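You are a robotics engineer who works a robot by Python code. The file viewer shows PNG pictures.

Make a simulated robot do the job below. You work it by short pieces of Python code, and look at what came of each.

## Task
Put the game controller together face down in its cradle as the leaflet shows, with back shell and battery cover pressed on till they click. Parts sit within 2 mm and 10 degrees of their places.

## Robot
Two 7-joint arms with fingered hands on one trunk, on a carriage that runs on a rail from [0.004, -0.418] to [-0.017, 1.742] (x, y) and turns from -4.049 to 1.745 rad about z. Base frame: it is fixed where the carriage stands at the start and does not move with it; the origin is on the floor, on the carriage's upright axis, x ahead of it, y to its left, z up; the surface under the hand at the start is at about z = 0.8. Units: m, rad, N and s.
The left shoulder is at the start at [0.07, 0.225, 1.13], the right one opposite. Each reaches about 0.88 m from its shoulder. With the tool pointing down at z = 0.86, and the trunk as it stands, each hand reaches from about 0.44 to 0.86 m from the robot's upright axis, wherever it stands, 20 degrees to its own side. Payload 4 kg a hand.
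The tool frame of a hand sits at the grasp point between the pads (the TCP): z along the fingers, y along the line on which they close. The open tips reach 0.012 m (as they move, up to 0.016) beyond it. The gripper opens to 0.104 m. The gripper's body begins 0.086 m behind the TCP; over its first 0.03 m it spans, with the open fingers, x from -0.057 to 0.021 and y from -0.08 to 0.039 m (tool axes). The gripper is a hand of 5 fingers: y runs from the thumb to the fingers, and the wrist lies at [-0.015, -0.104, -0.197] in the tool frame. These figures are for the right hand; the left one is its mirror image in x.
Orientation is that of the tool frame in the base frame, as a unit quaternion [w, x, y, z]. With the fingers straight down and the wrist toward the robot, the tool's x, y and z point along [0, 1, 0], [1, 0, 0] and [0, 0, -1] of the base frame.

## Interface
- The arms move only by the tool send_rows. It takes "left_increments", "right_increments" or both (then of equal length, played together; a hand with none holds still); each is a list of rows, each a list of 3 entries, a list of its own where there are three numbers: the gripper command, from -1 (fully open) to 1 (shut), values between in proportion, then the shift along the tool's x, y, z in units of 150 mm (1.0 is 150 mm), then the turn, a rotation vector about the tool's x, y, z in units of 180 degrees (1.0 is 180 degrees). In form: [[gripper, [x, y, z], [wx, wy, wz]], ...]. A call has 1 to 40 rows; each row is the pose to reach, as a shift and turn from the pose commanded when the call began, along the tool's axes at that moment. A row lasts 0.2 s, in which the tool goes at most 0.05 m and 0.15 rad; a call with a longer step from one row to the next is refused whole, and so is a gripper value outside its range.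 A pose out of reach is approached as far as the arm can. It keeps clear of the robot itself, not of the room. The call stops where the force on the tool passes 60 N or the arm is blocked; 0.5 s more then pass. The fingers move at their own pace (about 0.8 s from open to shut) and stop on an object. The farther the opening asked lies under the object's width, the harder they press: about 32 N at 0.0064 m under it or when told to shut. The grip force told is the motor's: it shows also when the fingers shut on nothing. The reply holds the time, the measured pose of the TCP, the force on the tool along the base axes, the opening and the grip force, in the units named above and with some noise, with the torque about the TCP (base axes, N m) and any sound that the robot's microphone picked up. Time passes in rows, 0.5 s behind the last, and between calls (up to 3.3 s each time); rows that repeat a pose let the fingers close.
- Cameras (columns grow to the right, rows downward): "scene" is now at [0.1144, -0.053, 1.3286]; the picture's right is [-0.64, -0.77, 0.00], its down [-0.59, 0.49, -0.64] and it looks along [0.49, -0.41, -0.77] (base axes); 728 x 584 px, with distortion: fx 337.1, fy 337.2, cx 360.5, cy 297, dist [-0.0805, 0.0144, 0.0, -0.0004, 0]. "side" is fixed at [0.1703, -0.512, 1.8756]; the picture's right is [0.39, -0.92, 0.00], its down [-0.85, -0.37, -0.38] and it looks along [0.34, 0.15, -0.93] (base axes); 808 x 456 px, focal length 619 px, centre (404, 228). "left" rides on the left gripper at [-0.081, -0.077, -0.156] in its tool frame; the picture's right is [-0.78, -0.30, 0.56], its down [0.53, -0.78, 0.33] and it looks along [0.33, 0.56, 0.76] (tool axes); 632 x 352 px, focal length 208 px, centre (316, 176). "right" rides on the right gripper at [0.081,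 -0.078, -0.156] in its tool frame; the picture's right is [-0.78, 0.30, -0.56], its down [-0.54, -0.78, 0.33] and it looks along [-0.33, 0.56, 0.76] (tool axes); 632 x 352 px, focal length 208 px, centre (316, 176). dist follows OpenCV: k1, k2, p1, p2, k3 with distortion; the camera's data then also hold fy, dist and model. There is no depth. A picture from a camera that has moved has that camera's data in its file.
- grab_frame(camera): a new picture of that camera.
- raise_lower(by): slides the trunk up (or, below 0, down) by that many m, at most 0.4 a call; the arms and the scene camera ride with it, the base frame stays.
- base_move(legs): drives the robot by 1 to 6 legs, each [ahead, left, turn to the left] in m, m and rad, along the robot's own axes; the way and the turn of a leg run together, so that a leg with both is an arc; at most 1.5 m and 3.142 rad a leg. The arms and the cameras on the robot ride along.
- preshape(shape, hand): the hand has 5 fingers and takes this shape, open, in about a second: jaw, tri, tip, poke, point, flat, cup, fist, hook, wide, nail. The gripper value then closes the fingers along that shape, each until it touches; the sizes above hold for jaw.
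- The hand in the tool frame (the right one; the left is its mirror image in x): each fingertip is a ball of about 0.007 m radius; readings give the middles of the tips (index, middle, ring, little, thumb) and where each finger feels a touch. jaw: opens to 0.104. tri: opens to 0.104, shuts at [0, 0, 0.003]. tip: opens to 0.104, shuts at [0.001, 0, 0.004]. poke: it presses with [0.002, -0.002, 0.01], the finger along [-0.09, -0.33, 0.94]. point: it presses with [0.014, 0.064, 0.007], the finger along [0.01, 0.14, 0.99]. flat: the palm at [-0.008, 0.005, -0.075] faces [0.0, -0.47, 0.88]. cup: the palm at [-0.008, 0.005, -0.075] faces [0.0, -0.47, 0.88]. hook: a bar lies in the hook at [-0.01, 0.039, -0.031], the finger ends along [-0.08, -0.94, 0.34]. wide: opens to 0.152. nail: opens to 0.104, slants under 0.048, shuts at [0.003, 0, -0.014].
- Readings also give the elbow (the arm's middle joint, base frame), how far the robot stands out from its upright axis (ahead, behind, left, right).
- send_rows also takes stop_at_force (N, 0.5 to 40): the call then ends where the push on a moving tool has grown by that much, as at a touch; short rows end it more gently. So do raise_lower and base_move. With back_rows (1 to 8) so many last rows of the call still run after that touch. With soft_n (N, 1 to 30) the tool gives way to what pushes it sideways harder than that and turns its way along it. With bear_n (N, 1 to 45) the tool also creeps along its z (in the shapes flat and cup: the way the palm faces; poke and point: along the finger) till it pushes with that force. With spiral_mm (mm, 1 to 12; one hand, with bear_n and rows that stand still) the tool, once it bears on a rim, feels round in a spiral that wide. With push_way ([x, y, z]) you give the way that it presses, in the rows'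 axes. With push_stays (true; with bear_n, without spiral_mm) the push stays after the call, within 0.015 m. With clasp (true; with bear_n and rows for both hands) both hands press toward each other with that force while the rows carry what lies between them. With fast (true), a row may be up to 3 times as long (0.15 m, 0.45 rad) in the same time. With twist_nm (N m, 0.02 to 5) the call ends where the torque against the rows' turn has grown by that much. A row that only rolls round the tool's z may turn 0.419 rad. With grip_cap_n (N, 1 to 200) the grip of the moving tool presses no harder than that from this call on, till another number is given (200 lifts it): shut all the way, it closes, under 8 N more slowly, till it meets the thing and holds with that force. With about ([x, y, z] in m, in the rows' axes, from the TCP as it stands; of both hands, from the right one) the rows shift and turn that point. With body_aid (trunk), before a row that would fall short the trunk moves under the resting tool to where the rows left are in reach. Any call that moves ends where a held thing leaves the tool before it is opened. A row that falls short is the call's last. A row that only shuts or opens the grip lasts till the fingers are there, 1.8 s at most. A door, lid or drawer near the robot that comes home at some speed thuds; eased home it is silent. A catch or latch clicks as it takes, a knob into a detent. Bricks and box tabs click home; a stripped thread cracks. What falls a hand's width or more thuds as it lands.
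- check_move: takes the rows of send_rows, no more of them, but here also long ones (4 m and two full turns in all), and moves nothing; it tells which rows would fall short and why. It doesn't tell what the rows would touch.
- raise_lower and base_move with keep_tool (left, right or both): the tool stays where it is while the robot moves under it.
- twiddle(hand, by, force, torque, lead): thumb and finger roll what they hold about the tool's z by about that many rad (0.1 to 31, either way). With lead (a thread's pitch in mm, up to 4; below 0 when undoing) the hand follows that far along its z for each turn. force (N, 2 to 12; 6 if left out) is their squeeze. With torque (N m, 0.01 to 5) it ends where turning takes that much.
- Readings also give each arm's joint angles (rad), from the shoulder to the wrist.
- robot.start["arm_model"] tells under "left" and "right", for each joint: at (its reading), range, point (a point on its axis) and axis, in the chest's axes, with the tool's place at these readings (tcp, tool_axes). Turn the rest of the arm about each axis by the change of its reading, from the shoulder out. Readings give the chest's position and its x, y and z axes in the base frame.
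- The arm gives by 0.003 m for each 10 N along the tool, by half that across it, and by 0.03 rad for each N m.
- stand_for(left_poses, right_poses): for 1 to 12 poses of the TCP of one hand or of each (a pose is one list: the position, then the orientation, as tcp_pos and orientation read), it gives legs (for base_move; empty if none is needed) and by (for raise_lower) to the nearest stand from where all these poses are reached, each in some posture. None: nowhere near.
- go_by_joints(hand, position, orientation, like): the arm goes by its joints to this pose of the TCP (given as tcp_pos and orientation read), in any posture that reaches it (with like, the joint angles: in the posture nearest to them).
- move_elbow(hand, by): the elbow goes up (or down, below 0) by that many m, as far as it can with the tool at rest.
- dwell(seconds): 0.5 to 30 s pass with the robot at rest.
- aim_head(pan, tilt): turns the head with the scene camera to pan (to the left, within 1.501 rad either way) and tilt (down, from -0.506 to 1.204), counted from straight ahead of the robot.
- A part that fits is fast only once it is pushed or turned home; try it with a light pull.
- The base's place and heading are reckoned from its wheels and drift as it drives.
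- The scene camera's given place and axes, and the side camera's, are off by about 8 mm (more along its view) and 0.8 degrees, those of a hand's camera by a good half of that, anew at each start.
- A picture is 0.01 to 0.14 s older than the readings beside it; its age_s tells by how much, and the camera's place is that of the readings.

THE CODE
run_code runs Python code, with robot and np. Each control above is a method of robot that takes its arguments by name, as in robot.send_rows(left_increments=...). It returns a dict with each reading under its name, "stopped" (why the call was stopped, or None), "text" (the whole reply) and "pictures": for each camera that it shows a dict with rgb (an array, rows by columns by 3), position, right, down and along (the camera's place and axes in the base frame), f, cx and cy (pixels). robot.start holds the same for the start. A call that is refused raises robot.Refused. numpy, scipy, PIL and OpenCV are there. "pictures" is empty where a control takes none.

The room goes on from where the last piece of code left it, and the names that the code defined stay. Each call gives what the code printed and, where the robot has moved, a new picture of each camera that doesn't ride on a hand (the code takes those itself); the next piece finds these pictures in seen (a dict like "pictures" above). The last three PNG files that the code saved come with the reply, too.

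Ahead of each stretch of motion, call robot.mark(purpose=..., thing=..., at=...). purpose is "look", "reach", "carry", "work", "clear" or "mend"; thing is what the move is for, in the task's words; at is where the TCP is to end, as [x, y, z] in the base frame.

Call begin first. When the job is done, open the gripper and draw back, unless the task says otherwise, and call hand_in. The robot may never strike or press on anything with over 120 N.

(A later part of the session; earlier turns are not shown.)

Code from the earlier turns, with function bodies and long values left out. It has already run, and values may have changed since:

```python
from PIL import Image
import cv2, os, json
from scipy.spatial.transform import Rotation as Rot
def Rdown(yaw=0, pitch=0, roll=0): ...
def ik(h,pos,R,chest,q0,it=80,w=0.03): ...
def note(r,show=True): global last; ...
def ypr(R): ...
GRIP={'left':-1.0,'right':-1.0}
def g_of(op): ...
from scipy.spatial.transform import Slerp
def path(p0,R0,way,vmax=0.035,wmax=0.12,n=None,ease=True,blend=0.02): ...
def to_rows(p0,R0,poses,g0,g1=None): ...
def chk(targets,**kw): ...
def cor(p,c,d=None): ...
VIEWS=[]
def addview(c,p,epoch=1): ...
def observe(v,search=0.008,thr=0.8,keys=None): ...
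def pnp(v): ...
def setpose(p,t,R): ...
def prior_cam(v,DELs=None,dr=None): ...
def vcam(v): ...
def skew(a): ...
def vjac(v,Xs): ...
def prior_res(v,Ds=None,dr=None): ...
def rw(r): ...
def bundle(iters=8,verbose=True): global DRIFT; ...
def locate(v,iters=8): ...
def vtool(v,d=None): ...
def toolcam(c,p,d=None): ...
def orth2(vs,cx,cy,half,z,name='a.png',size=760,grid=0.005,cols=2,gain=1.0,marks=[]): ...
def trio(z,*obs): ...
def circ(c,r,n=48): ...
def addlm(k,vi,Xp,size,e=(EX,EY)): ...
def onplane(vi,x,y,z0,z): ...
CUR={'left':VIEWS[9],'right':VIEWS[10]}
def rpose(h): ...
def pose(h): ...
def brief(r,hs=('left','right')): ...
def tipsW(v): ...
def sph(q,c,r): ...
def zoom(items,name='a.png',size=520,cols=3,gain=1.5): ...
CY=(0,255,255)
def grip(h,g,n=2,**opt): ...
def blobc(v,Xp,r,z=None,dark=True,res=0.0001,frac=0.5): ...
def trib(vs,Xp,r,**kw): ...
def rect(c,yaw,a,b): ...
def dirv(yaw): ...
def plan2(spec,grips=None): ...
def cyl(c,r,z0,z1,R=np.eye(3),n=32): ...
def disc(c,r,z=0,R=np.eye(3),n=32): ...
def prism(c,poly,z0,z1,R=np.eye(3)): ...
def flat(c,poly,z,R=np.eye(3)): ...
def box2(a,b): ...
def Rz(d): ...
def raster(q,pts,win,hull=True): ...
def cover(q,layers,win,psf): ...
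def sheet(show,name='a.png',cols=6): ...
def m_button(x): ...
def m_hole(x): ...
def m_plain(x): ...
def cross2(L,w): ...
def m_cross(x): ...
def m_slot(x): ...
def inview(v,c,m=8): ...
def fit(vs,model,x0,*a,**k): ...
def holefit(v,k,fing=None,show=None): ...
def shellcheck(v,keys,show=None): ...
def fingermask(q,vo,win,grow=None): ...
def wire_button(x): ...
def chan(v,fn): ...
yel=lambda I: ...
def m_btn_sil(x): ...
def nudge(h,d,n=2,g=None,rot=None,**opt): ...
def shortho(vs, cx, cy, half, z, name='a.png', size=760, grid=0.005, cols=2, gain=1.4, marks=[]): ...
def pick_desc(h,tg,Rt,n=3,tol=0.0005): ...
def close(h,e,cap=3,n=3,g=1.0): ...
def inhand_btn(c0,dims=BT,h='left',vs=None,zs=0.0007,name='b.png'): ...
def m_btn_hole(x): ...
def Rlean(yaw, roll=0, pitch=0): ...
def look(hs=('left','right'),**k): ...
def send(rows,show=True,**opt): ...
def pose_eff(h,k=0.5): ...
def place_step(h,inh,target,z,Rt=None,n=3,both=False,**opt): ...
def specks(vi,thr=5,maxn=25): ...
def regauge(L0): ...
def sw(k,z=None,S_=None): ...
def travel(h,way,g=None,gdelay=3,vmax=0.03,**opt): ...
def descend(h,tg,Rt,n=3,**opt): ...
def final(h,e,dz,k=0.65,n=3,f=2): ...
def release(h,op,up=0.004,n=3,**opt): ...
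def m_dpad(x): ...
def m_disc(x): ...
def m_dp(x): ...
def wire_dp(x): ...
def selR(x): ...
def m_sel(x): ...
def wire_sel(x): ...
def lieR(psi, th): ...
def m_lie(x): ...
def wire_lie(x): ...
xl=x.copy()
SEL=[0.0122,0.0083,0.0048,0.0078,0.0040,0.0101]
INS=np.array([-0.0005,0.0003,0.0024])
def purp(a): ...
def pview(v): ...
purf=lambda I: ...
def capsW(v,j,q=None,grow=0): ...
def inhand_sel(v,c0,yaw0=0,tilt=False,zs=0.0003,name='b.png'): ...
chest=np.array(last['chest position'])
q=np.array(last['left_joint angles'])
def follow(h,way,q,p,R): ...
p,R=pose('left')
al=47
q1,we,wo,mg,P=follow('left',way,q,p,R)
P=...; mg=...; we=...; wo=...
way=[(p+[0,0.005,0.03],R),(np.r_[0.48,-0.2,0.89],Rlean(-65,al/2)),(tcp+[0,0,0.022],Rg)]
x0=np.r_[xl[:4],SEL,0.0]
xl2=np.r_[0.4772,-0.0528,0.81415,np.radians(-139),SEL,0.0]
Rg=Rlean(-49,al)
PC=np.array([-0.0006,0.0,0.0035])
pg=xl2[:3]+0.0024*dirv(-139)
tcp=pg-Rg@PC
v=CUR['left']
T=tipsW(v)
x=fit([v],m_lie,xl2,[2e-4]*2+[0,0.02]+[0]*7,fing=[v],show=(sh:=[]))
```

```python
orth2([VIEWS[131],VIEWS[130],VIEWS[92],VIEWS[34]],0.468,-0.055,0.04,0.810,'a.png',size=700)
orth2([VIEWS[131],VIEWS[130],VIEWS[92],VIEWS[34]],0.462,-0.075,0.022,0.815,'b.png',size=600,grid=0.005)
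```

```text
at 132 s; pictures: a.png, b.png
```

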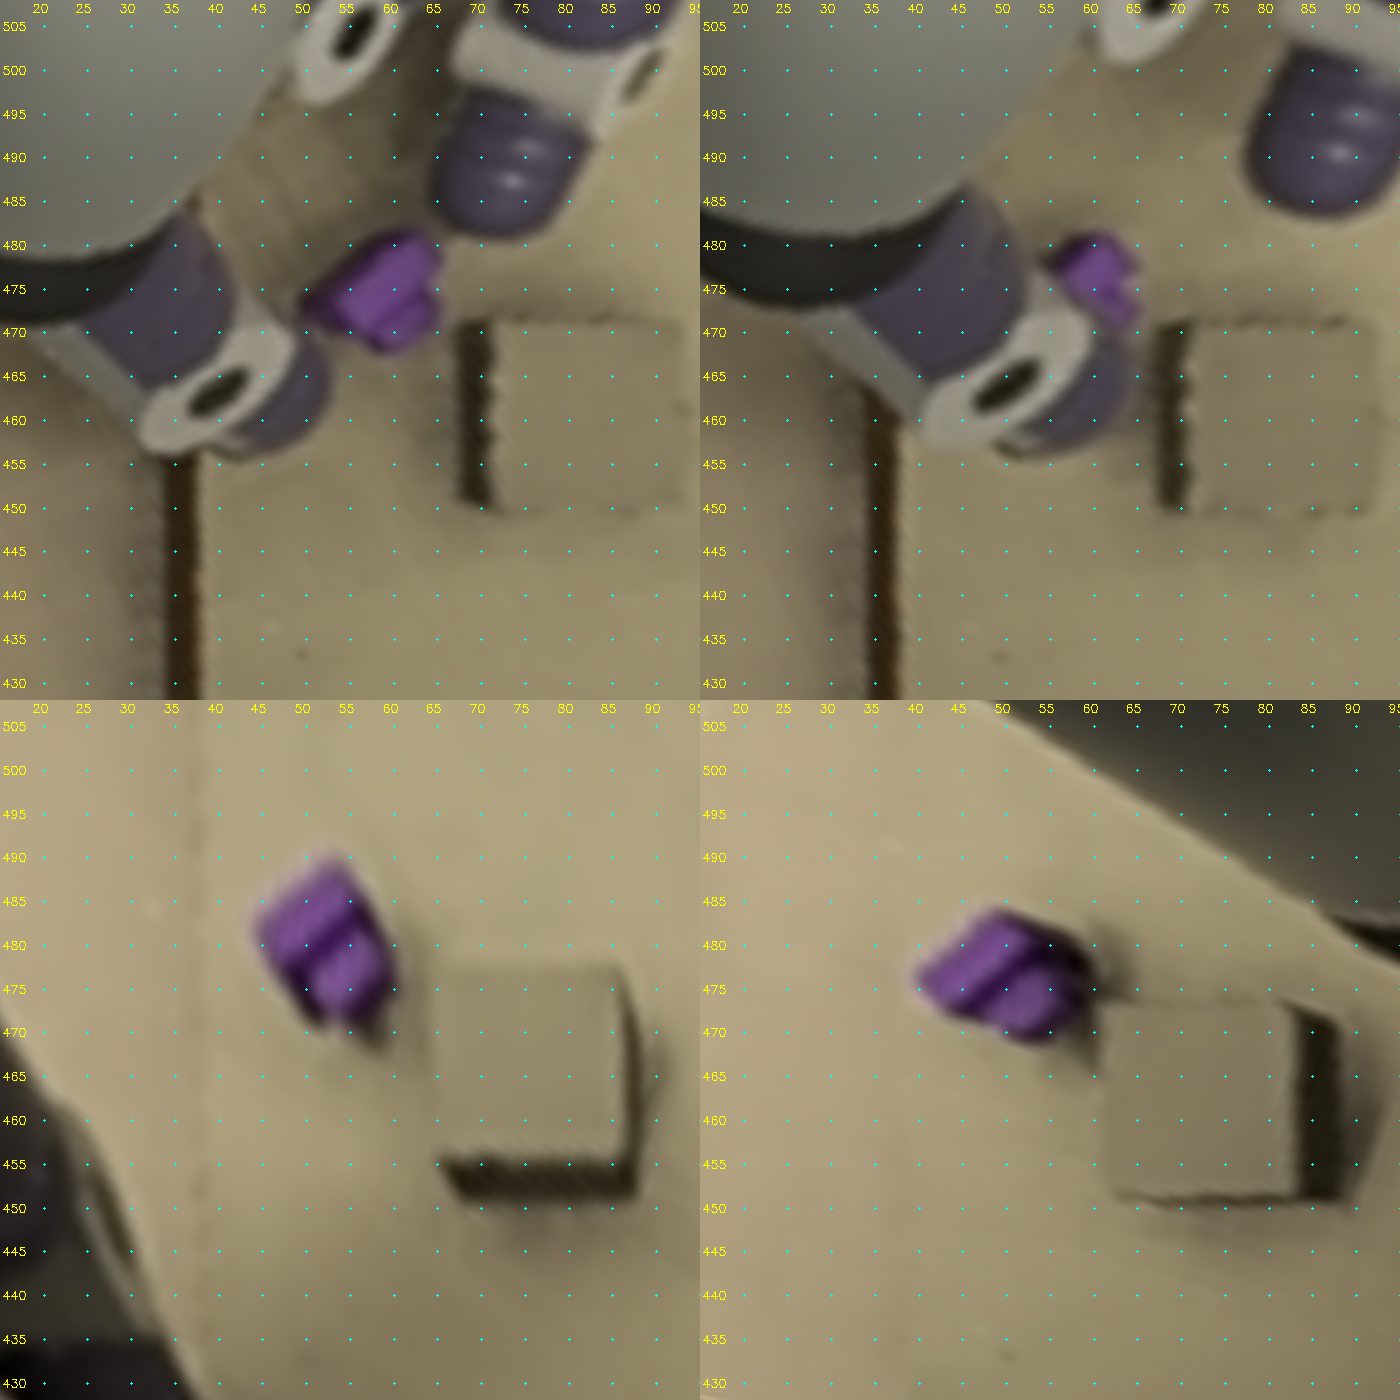

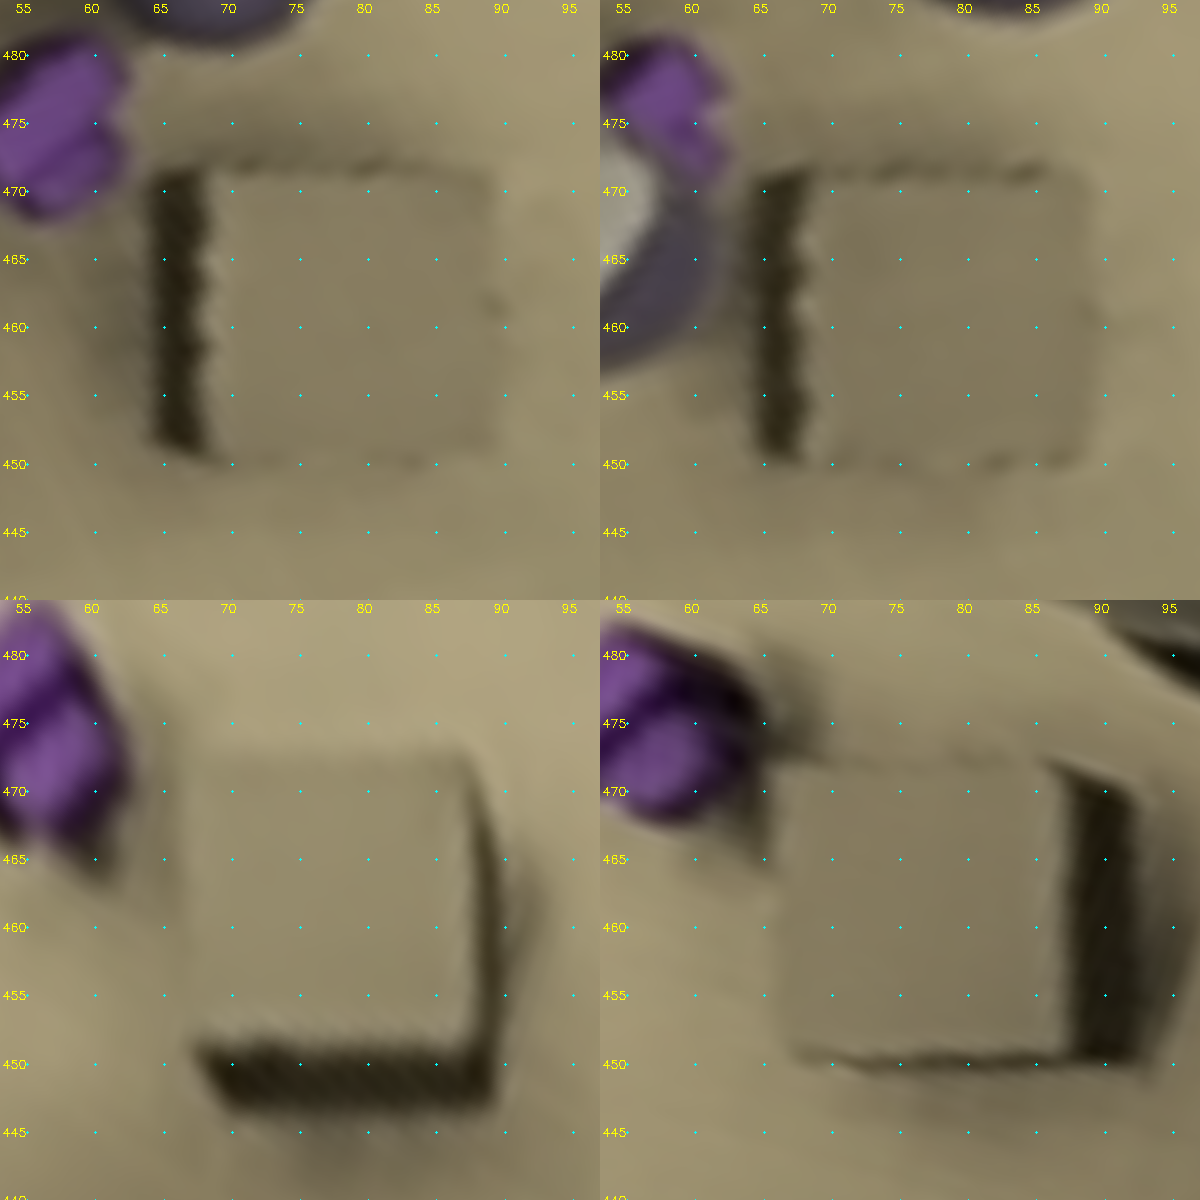

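```python
xl2[:4]=[0.4776,-0.0531,0.81415,np.radians(-139.5)]
pg=xl2[:3]+0.0024*dirv(-139.5); p,R=pose('left'); pc=p+R@PC
e=pg-pc; e[2]=0; print(e*1000)
d=-0.0145*dirv(-49.5)
robot.mark(purpose='work',thing='second purple select button',at=[float(a) for a in p+e+d])
rows=to_rows(p,R,[(p+e+d*s,R) for s in (0,0,0,0.15,0.4,0.7,0.92,1)],g_of(0.0115))
send({'left_increments':rows},grip_cap_n=2,stop_at_force=4)
look(('left',),n=6); v=CUR['left']; T=tipsW(v); print(T.round(4))
x0=xl2.copy(); x0[:3]+=d
x=fit([v],m_lie,x0,[2e-4]*2+[0,0.02]+[0]*7,fing=[v],show=(sh:=[])); print(np.degrees(x[3]))
zoom([(v,x[:3],0.025,wire_lie(x)+[(sph(vcam(v),T[0],.0063),CY),(sph(vcam(v),T[4],.0077),CY)]),(v,x[:3],0.025,[])],size=700,cols=2)
```

```text
[-0.2509 -0.7316  0.    ]
t 134.4 stopped: None
  left [0.4683, -0.0406, 0.8211] F [0.4, 0.3, 2.8] T [-0.03, -0.01, 0.05] open 0.0104 gf 1.0 tips [-0.0005, 0.0136, 0.0042] [0.0003, -0.0127, 0.0027]
  > left_touch: [[0.0026, 0.0117, 0.0082], -, -, -, [0.0007, -0.0066, 0.0035]]
left view 132 tool [ 0.4688 -0.0409  0.8211] [-49.48   0.32 -47.13] n,res,sd 34 0.19 0.13 vs cmd [1.9 1.1 1.7]
[[ 0.4751 -0.0534  0.8185]
 [ 0.4986 -0.0091  0.8484]
 [ 0.5101  0.0012  0.8423]
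 [ 0.5185  0.0109  0.8379]
 [ 0.4592 -0.0323  0.8191]]
fit [0.46849, -0.04057, 0.81415, -2.41561, 0.0122, 0.0083, 0.0048, 0.0078, 0.004, 0.0101, 0.0] sd [0.16, 0.18, 0.0, 22.89, 0.0, 0.0, 0.0, 0.0, 0.0, 0.0, 0.0] rms [np.float64(5.6)]
-138.40450484495332
at 134 s; pictures: scene, side, a.png
```

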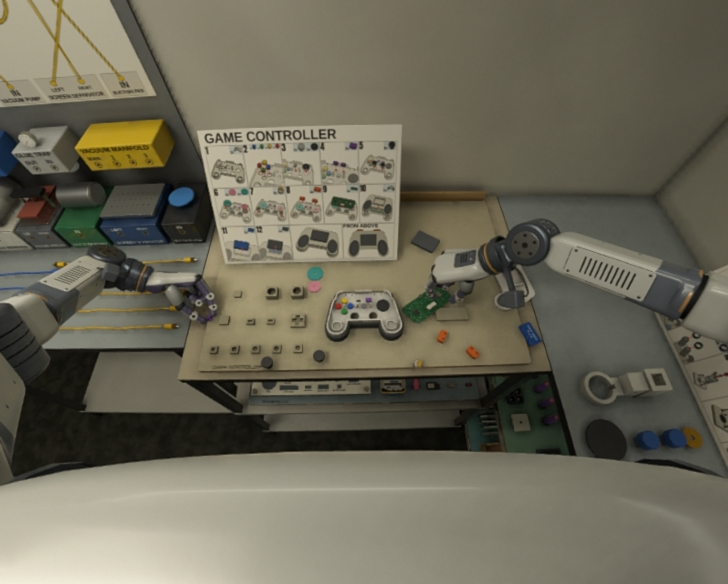

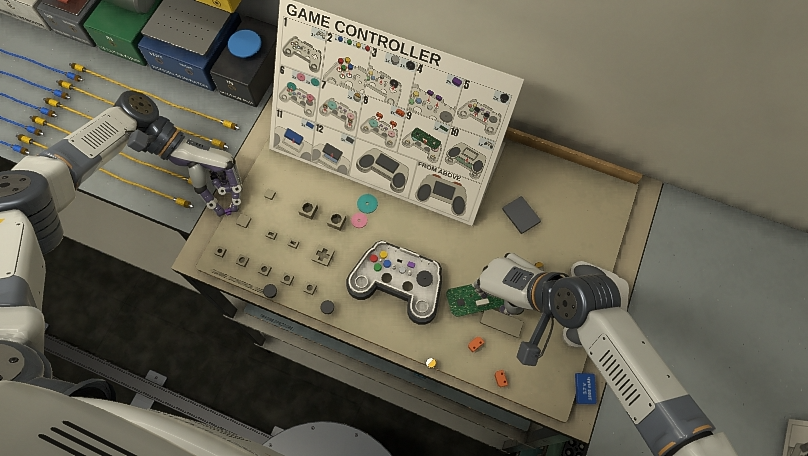

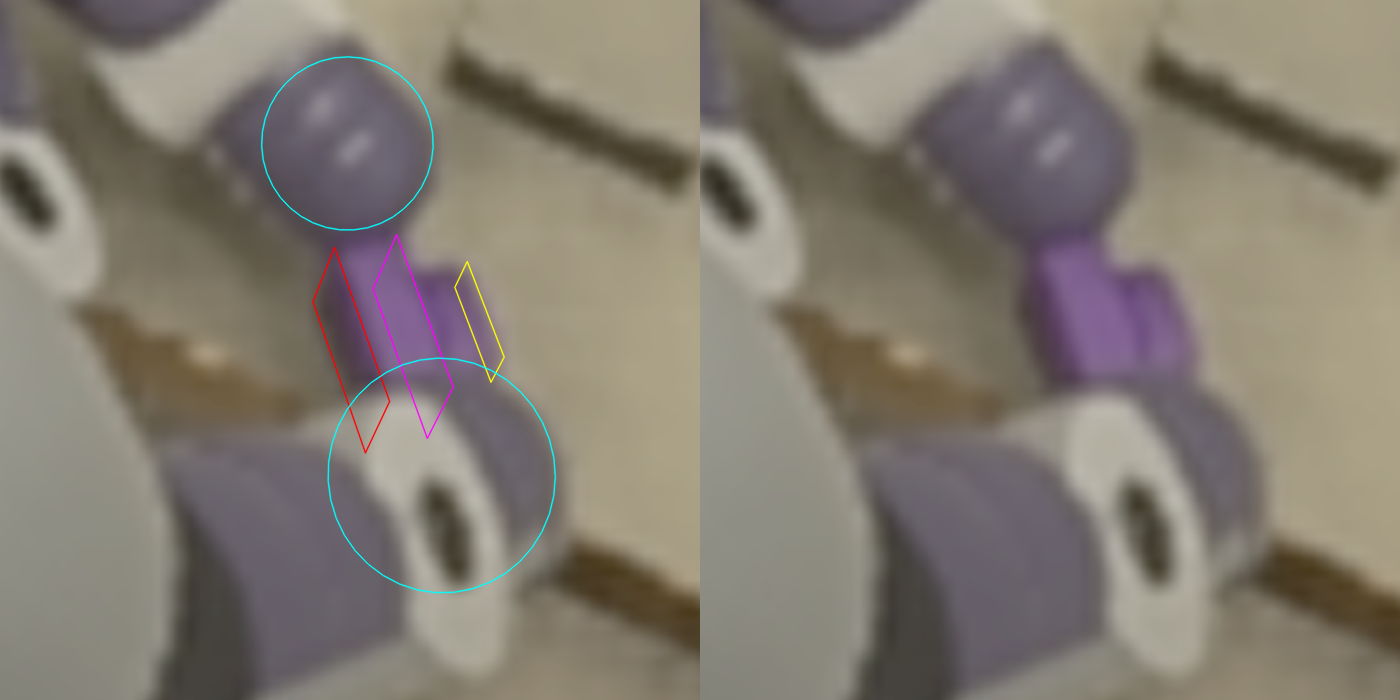

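```python
p,R=pose('left'); piv=T[0].copy(); ax=dirv(-49.5+90)
def pitched(a,dz=0):
    Q=Rot.from_rotvec(np.radians(a)*ax).as_matrix(); return (piv+Q@(p-piv)+[0,0,dz],Q@R)
robot.mark(purpose='reach',thing='second purple select button',at=[float(a) for a in pitched(-8)[0]])
rows=to_rows(p,R,[pitched(-2,.0001),pitched(-5,.0002),pitched(-8,.0003),pitched(-8,.0003),pitched(-8,.0003)],GRIP['left'])
rows[-1][0]=rows[-2][0]=1.0
send({'left_increments':rows},grip_cap_n=3,stop_at_force=5)
look(('left',),n=6); v=CUR['left']; T=tipsW(v); print(T.round(4))
x0=x.copy()
x=fit([v],m_lie,x0,[2e-4]*2+[0,0.02]+[0]*7,fing=[v],show=(sh:=[])); print(np.degrees(x[3]))
zoom([(v,x[:3],0.025,wire_lie(x)+[(sph(vcam(v),T[0],.0063),CY),(sph(vcam(v),T[4],.0077),CY)]),(v,x[:3],0.025,[])],size=700,cols=2)
```

```text
t 136.1 stopped: None
  left [0.4675, -0.0402, 0.8198] F [0.2, 0.3, 1.2] T [0.01, 0.0, -0.02] open 0.0086 gf 2.6 tips [-0.0002, 0.0109, 0.0041] [-0.001, -0.0124, 0.0025]
  > left_mean force: [0.0, -0.07, 0.63]
  > left_touch: [[0.0005, 0.0066, 0.0056], -, -, -, [-0.0001, -0.0069, 0.0035]]
  > right_mean force: [-0.28, 0.17, 0.22]
left view 133 tool [ 0.4681 -0.0416  0.8191] [-48.99  -8.   -47.04] n,res,sd 40 0.13 0.12 vs cmd [1.4 0.2 1.3]
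[[ 0.4731 -0.0521  0.818 ]
 [ 0.4964 -0.0072  0.8466]
 [ 0.5079  0.0049  0.8405]
 [ 0.5164  0.0141  0.8371]
 [ 0.4583 -0.0341  0.8164]]
fit [0.468, -0.04106, 0.81415, -2.48201, 0.0122, 0.0083, 0.0048, 0.0078, 0.004, 0.0101, 0.0] sd [0.19, 0.21, 0.0, 24.89, 0.0, 0.0, 0.0, 0.0, 0.0, 0.0, 0.0] rms [np.float64(4.9)]
-142.20882734433854
at 136 s; pictures: scene, side, a.png
```

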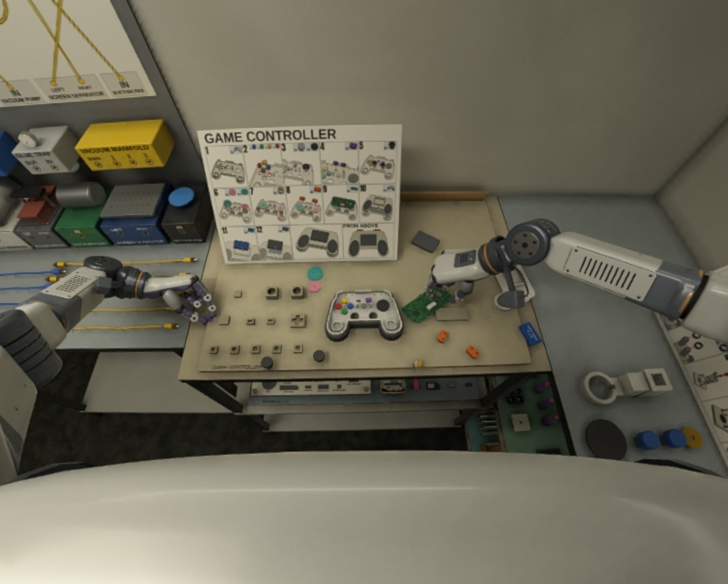

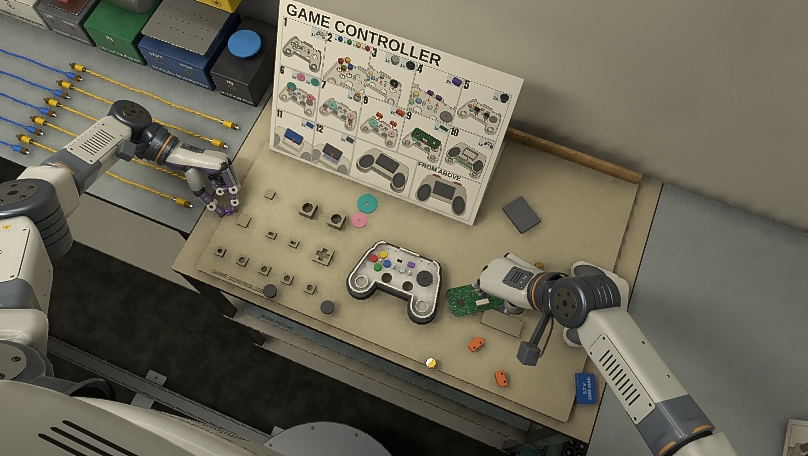

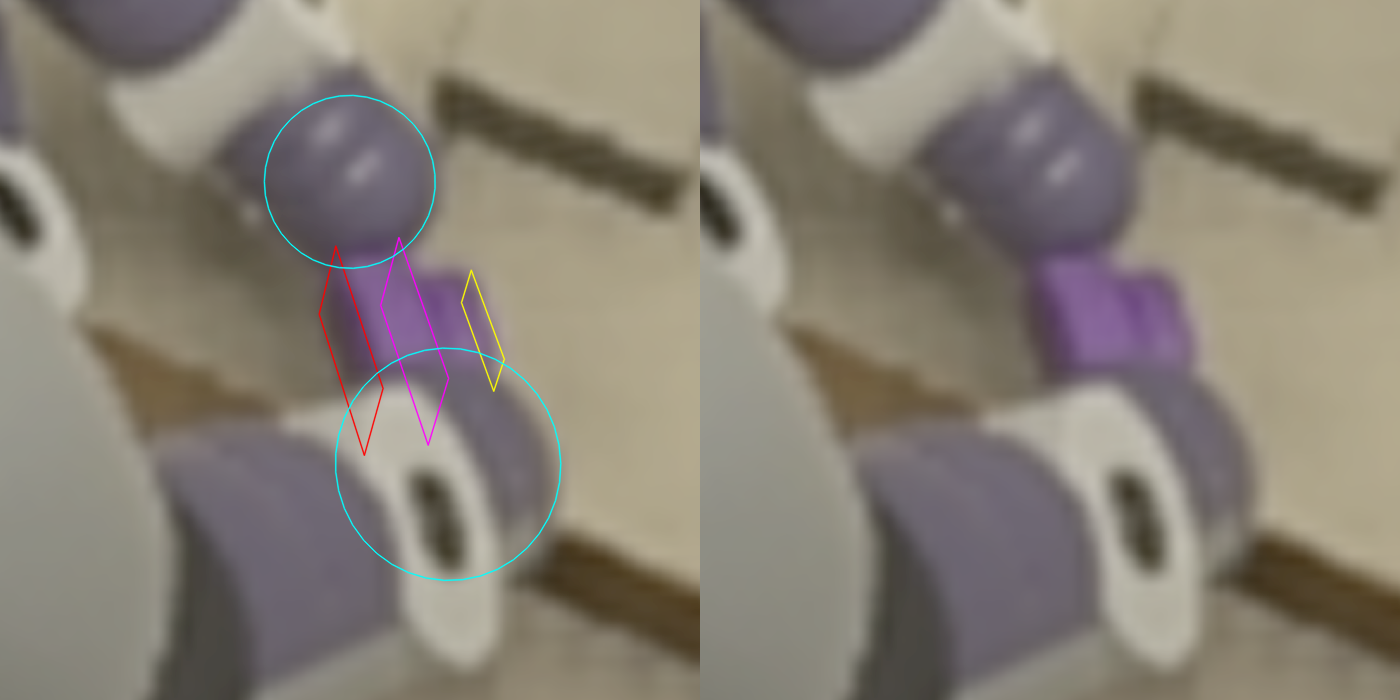

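```python
xg=x.copy(); pG,RG=vtool(CUR['left'])
robot.mark(purpose='carry',thing='second purple select button',at=[0.461,-0.078,0.826])
p,R=pose('left')
send({'left_increments':to_rows(p,R,[(p+[0,0,z],R) for z in (0.002,0.006,0.013)],GRIP['left'])})
look(('left',),n=6); v=CUR['left']; T=tipsW(v); p,R=vtool(v); print(T.round(4))
x0=xg.copy(); x0[:3]=p+R@(RG.T@(xg[:3]-pG))
zoom([(v,x0[:3],0.025,wire_lie(x0)+[(sph(vcam(v),T[0],.0063),CY),(sph(vcam(v),T[4],.0077),CY)]),(v,x0[:3],0.025,[])],size=700,cols=2)
```

```text
t 137.2 stopped: None
  left [0.4681, -0.0406, 0.8318] F [0.5, 0.0, 0.3] T [-0.02, 0.01, 0.0] open 0.0085 gf 2.7 tips [-0.0002, 0.0109, 0.0041] [-0.0011, -0.0126, 0.0025]
  > left_touch: [[0.0002, 0.007, 0.0044], -, -, -, [0.0002, -0.0053, 0.004]]
left view 134 tool [ 0.468  -0.0411  0.8315] [-49.04  -7.95 -47.03] n,res,sd 48 0.12 0.12 vs cmd [1.2 0.7 0.8]
[[ 0.473  -0.0516  0.8304]
 [ 0.4962 -0.0054  0.8605]
 [ 0.5084  0.0062  0.8539]
 [ 0.5164  0.0145  0.8496]
 [ 0.458  -0.0335  0.8289]]
at 137 s; pictures: scene, side, a.png
```

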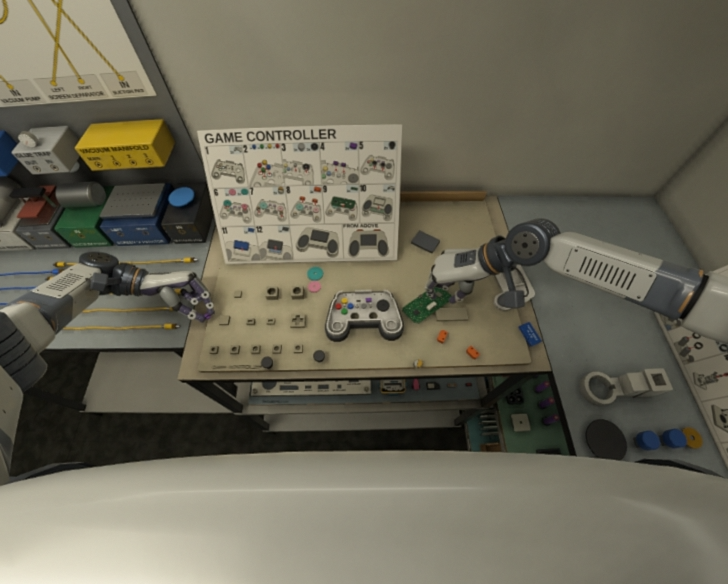

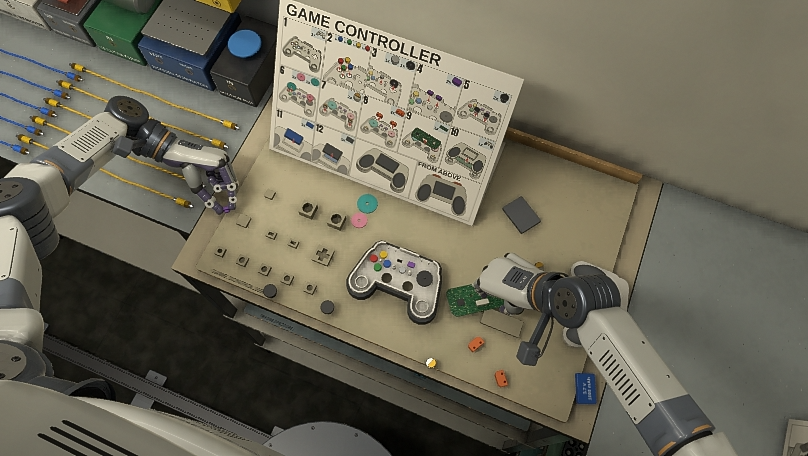

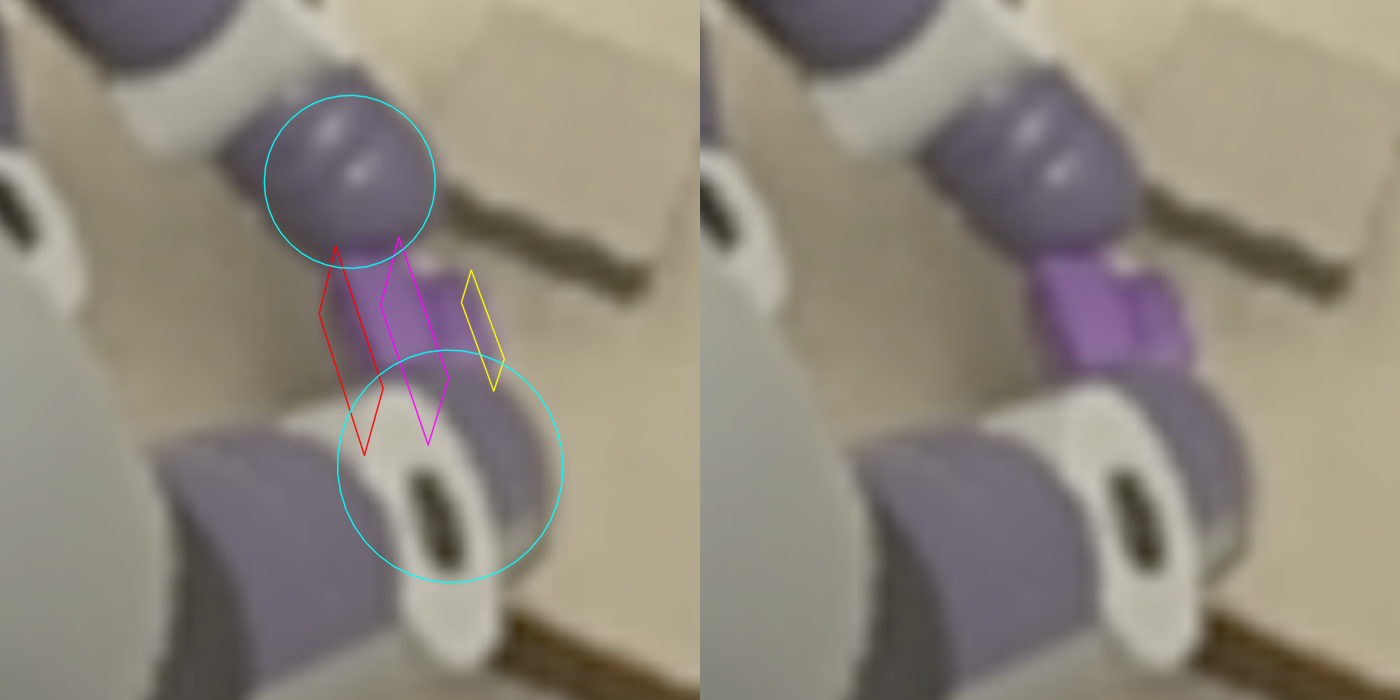

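```python
Rb=lieR(np.radians(-141),0.0); print(Rb.round(2))
# long axis sign so that it points to the index side
sg=np.sign(Rb[:,0]@RG[:,1]); Rb_=np.c_[sg*Rb[:,0],sg*Rb[:,1],Rb[:,2]]
Rs=Rz(-90)@Rb_.T@RG; cin=RG.T@(xg[:3]-pG); print(ypr(Rs),cin)
top=np.array([0.461,-0.077,0.816+0.0101]); ts=top-Rs@cin; print(ts,(ts+Rs@[-0.081,-0.077,-0.156]).round(3),(ts+Rs@[0.015,-0.104,-0.197]).round(3))
p,R=pose('left'); Rm=Slerp([0,1],Rot.from_matrix([R,Rs]))(0.5).as_matrix()
way=[((p+ts)/2+[0,0,0.018],Rm),(ts+[0,0,0.006],Rs)]
chk({'left':way})
travel('left',way)
look(('left',),n=6); v=CUR['left']; T=tipsW(v); p,R=vtool(v); print(T.round(4))
xx=np.r_[p+R@cin,np.radians(-90),SEL,0,0]
zoom([(v,xx[:3]-[0,0,.008],0.025,wire_sel(xx)+[(rect([0.461,-0.078,0.816],0,0.021,0.021),CY)]),(v,xx[:3]-[0,0,.008],0.025,[])],size=700,cols=2)
Image.fromarray(cv2.resize(vcam(v)['rgb'],None,fx=2,fy=2,interpolation=cv2.INTER_CUBIC)).save('b.png')
```

```text
[[-0.63 -0.    0.78]
 [ 0.78 -0.    0.63]
 [ 0.    1.    0.  ]]
[-98.0095  -1.993   43.237 ] [ 0.0037 -0.0012  0.0031]
[ 0.4561 -0.0775  0.8259] [0.303 0.024 0.881] [0.348 0.048 0.976]
every row is in reach
left fingertips at the last pose, as now bent (base frame): [[0.457, -0.089, 0.829], [0.428, -0.068, 0.877], [0.435, -0.066, 0.894], [0.439, -0.064, 0.905], [0.46, -0.066, 0.83]]
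t 141.1 stopped: None
  left [0.4573, -0.0765, 0.8321] F [-0.4, 0.0, 0.4] T [0.0, 0.01, -0.02] open 0.0085 gf 3.2 tips [-0.0002, 0.0109, 0.0041] [-0.0011, -0.0126, 0.0025]
  > left_touch: [[-0.0002, 0.0074, 0.0039], -, -, -, [-0.0007, -0.0064, 0.0041]]
left view 135 tool [ 0.4565 -0.0768  0.8317] [-98.41  -2.05  42.95] n,res,sd 16 0.25 0.2 vs cmd [1.3 1.  0.3]
[[ 0.4575 -0.0881  0.829 ]
 [ 0.4279 -0.0665  0.8762]
 [ 0.4346 -0.0652  0.893 ]
 [ 0.4389 -0.0638  0.9044]
 [ 0.4593 -0.0646  0.8287]]
at 141 s; pictures: scene, side, a.png, b.png
```

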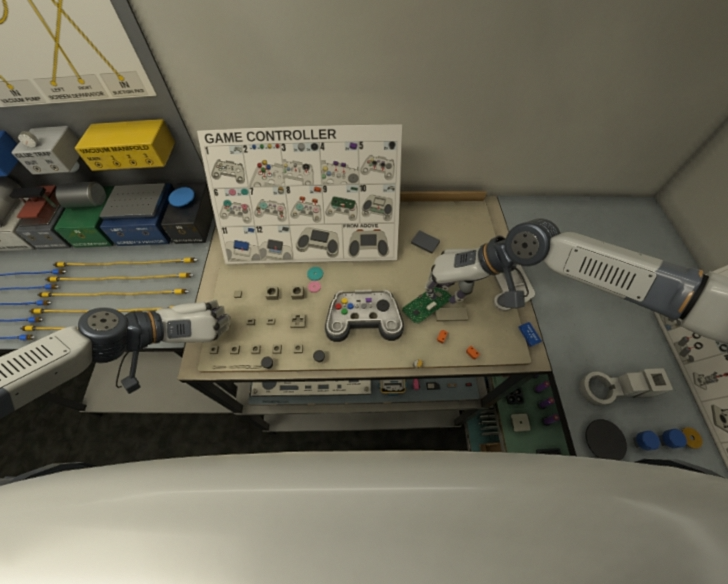

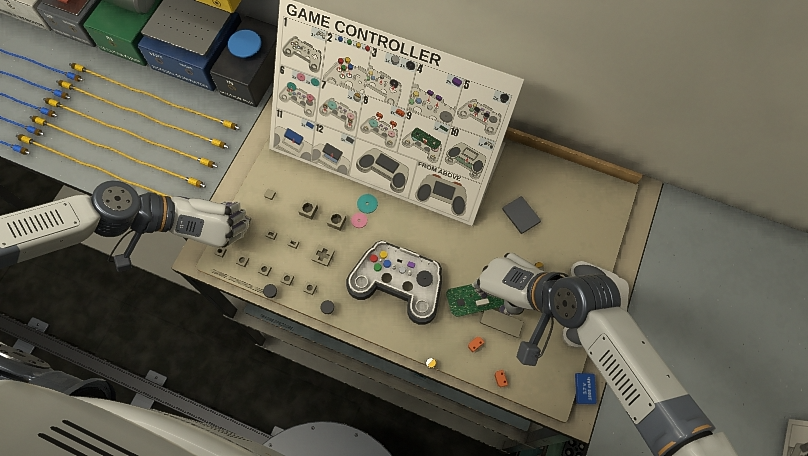

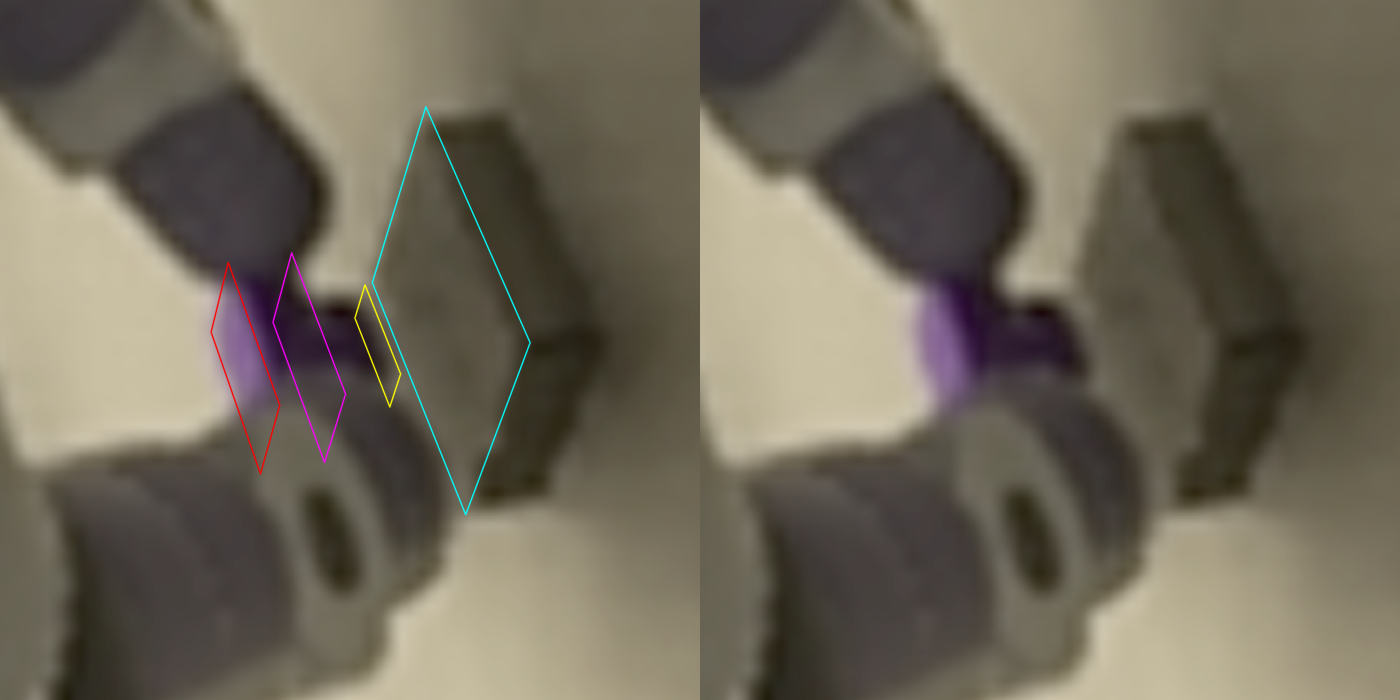

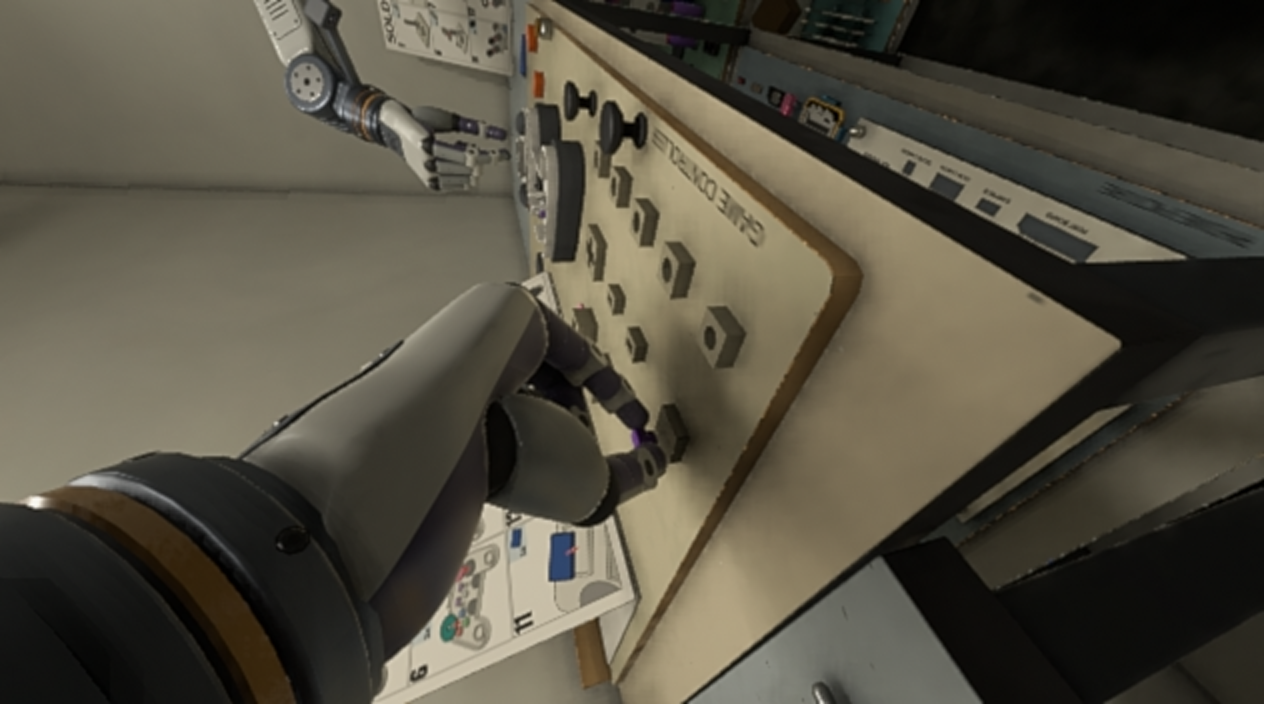

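```python
nudge('left',[-0.0003,-0.0003,-0.0053],n=3,stop_at_force=1.5)
look(('left',),n=6); v=CUR['left']; T=tipsW(v); p,R=vtool(v); print(T.round(4))
xx=np.r_[p+R@cin,np.radians(-90),SEL,0,0]; print(xx[:3])
zoom([(v,xx[:3]-[0,0,.008],0.025,wire_sel(xx)+[(rect([0.461,-0.078,0.816],0,0.021,0.021),CY)]),(v,xx[:3]-[0,0,.008],0.025,[])],size=700,cols=2,gain=1.9)
```

```text
t 142.2 stopped: None
  left [0.4569, -0.0773, 0.8276] F [0.0, 0.2, 1.4] T [-0.02, 0.02, 0.03] open 0.0085 gf 3.1 tips [-0.0002, 0.0109, 0.0041] [-0.0011, -0.0126, 0.0025]
  > left_touch: [[0.0003, 0.0072, 0.0036], -, -, -, [-0.0004, -0.0066, 0.0038]]
left view 136 tool [ 0.4571 -0.0782  0.8265] [-98.28  -2.22  43.1 ] n,res,sd 14 0.18 0.2 vs cmd [ 2.1 -0.   0.4]
[[ 0.4581 -0.0895  0.8238]
 [ 0.4283 -0.0678  0.8709]
 [ 0.435  -0.0664  0.8877]
 [ 0.4393 -0.065   0.8991]
 [ 0.4597 -0.0659  0.8234]]
[ 0.462  -0.0777  0.8267]
at 142 s; pictures: scene, side, a.png
```

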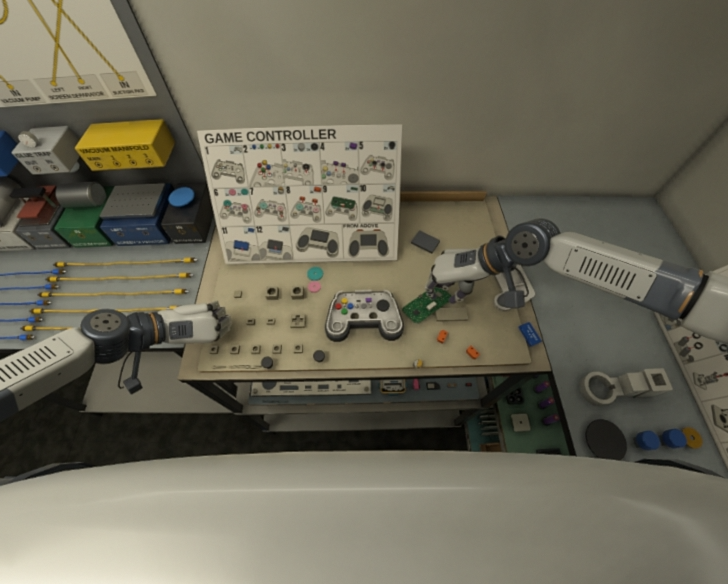

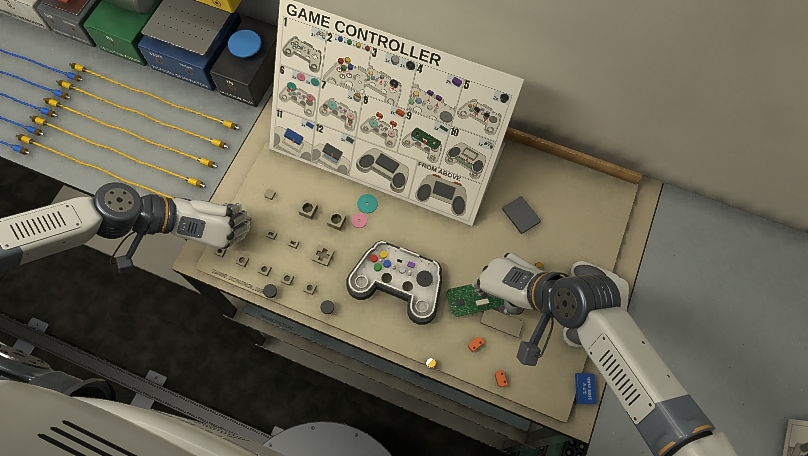

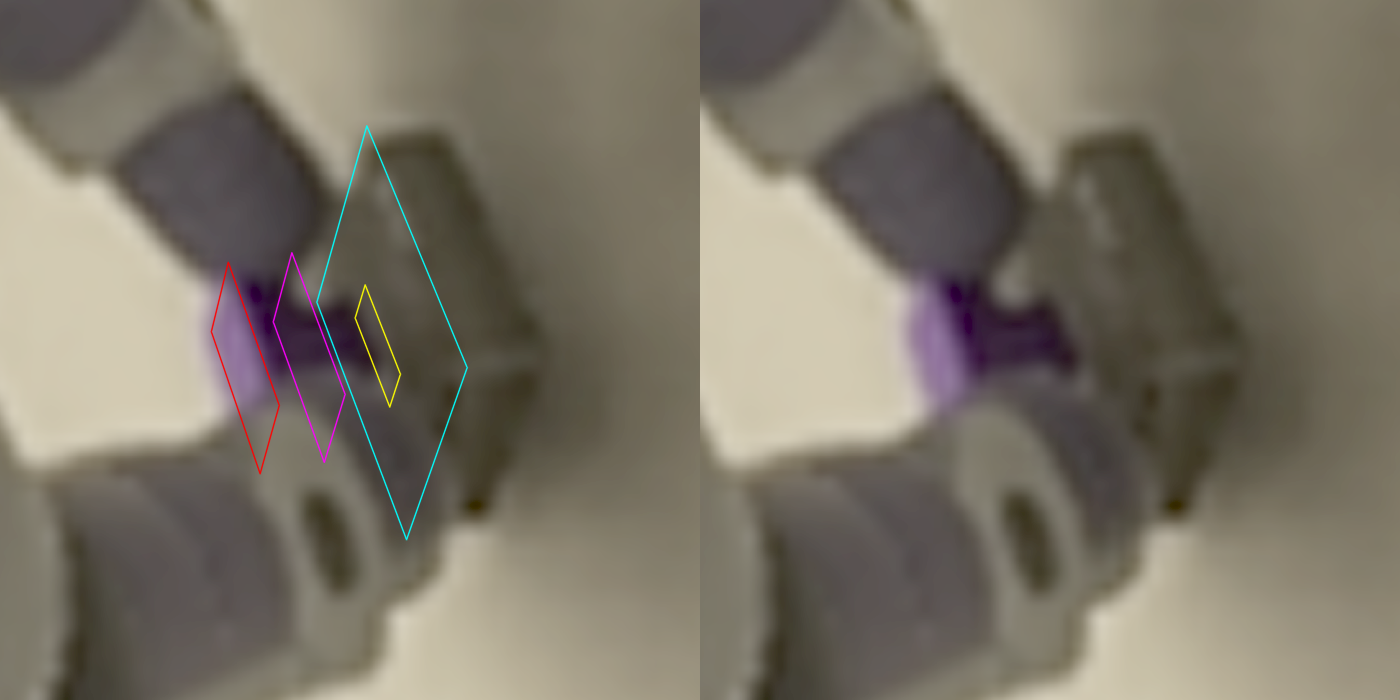

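```python
p,R=pose('left'); Rt=Rdown(-90); top=np.array([0.4615,-0.0777,0.8268]); tg=top-Rt@INS
robot.mark(purpose='reach',thing='second purple select button',at=[float(a) for a in tg])
ps=[(p,R),(p,R)]+path(p,R,[(tg+[0,0,0.003],Rt)])
send({'left_increments':to_rows(p,R,ps,g_of(0.021))})
look(('left',),n=6); v=CUR['left']; T=tipsW(v); p,R=vtool(v); print(T.round(4))
x=fit([v],m_sel,np.r_[top,np.radians(-90),SEL,0,0],[2e-4]*2+[0,0.02]+[0]*8,fing=[v],show=(sh:=[]),iters=14); print(R.T@(x[:3]-p),np.degrees(x[3]))
zoom([(v,x[:3]-[0,0,.005],0.025,wire_sel(x)+[(rect([0.461,-0.078,0.816],0,0.021,0.021),CY)]),(v,x[:3]-[0,0,.005],0.025,[])],size=700,cols=2,gain=1.6)
```

```text
t 145.6 stopped: None
  left [0.4618, -0.0767, 0.8336] F [0.0, -0.1, -0.5] T [0.01, 0.02, -0.02] open 0.0226 gf 0.0 tips [-0.0006, 0.018, 0.004] [-0.0004, -0.0183, 0.003]
left view 137 tool [ 0.4611 -0.0768  0.8325] [-90.11  -0.02   0.1 ] n,res,sd 54 0.09 0.14 vs cmd [1.2 0.5 0.7]
[[ 0.4604 -0.0948  0.8285]
 [ 0.4698 -0.0726  0.8799]
 [ 0.4863 -0.0699  0.8882]
 [ 0.497  -0.0685  0.8943]
 [ 0.4607 -0.0585  0.8295]]
fit [0.46378, -0.07774, 0.8268, -1.42488, 0.0122, 0.0083, 0.0048, 0.0078, 0.004, 0.0101, 0.0, 0.0] sd [0.12, 0.15, 0.0, 26.02, 0.0, 0.0, 0.0, 0.0, 0.0, 0.0, 0.0, 0.0] rms [np.float64(4.2)]
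[0.0027 0.0009 0.0057] -81.63982941144572
at 146 s; pictures: scene, side, a.png
```

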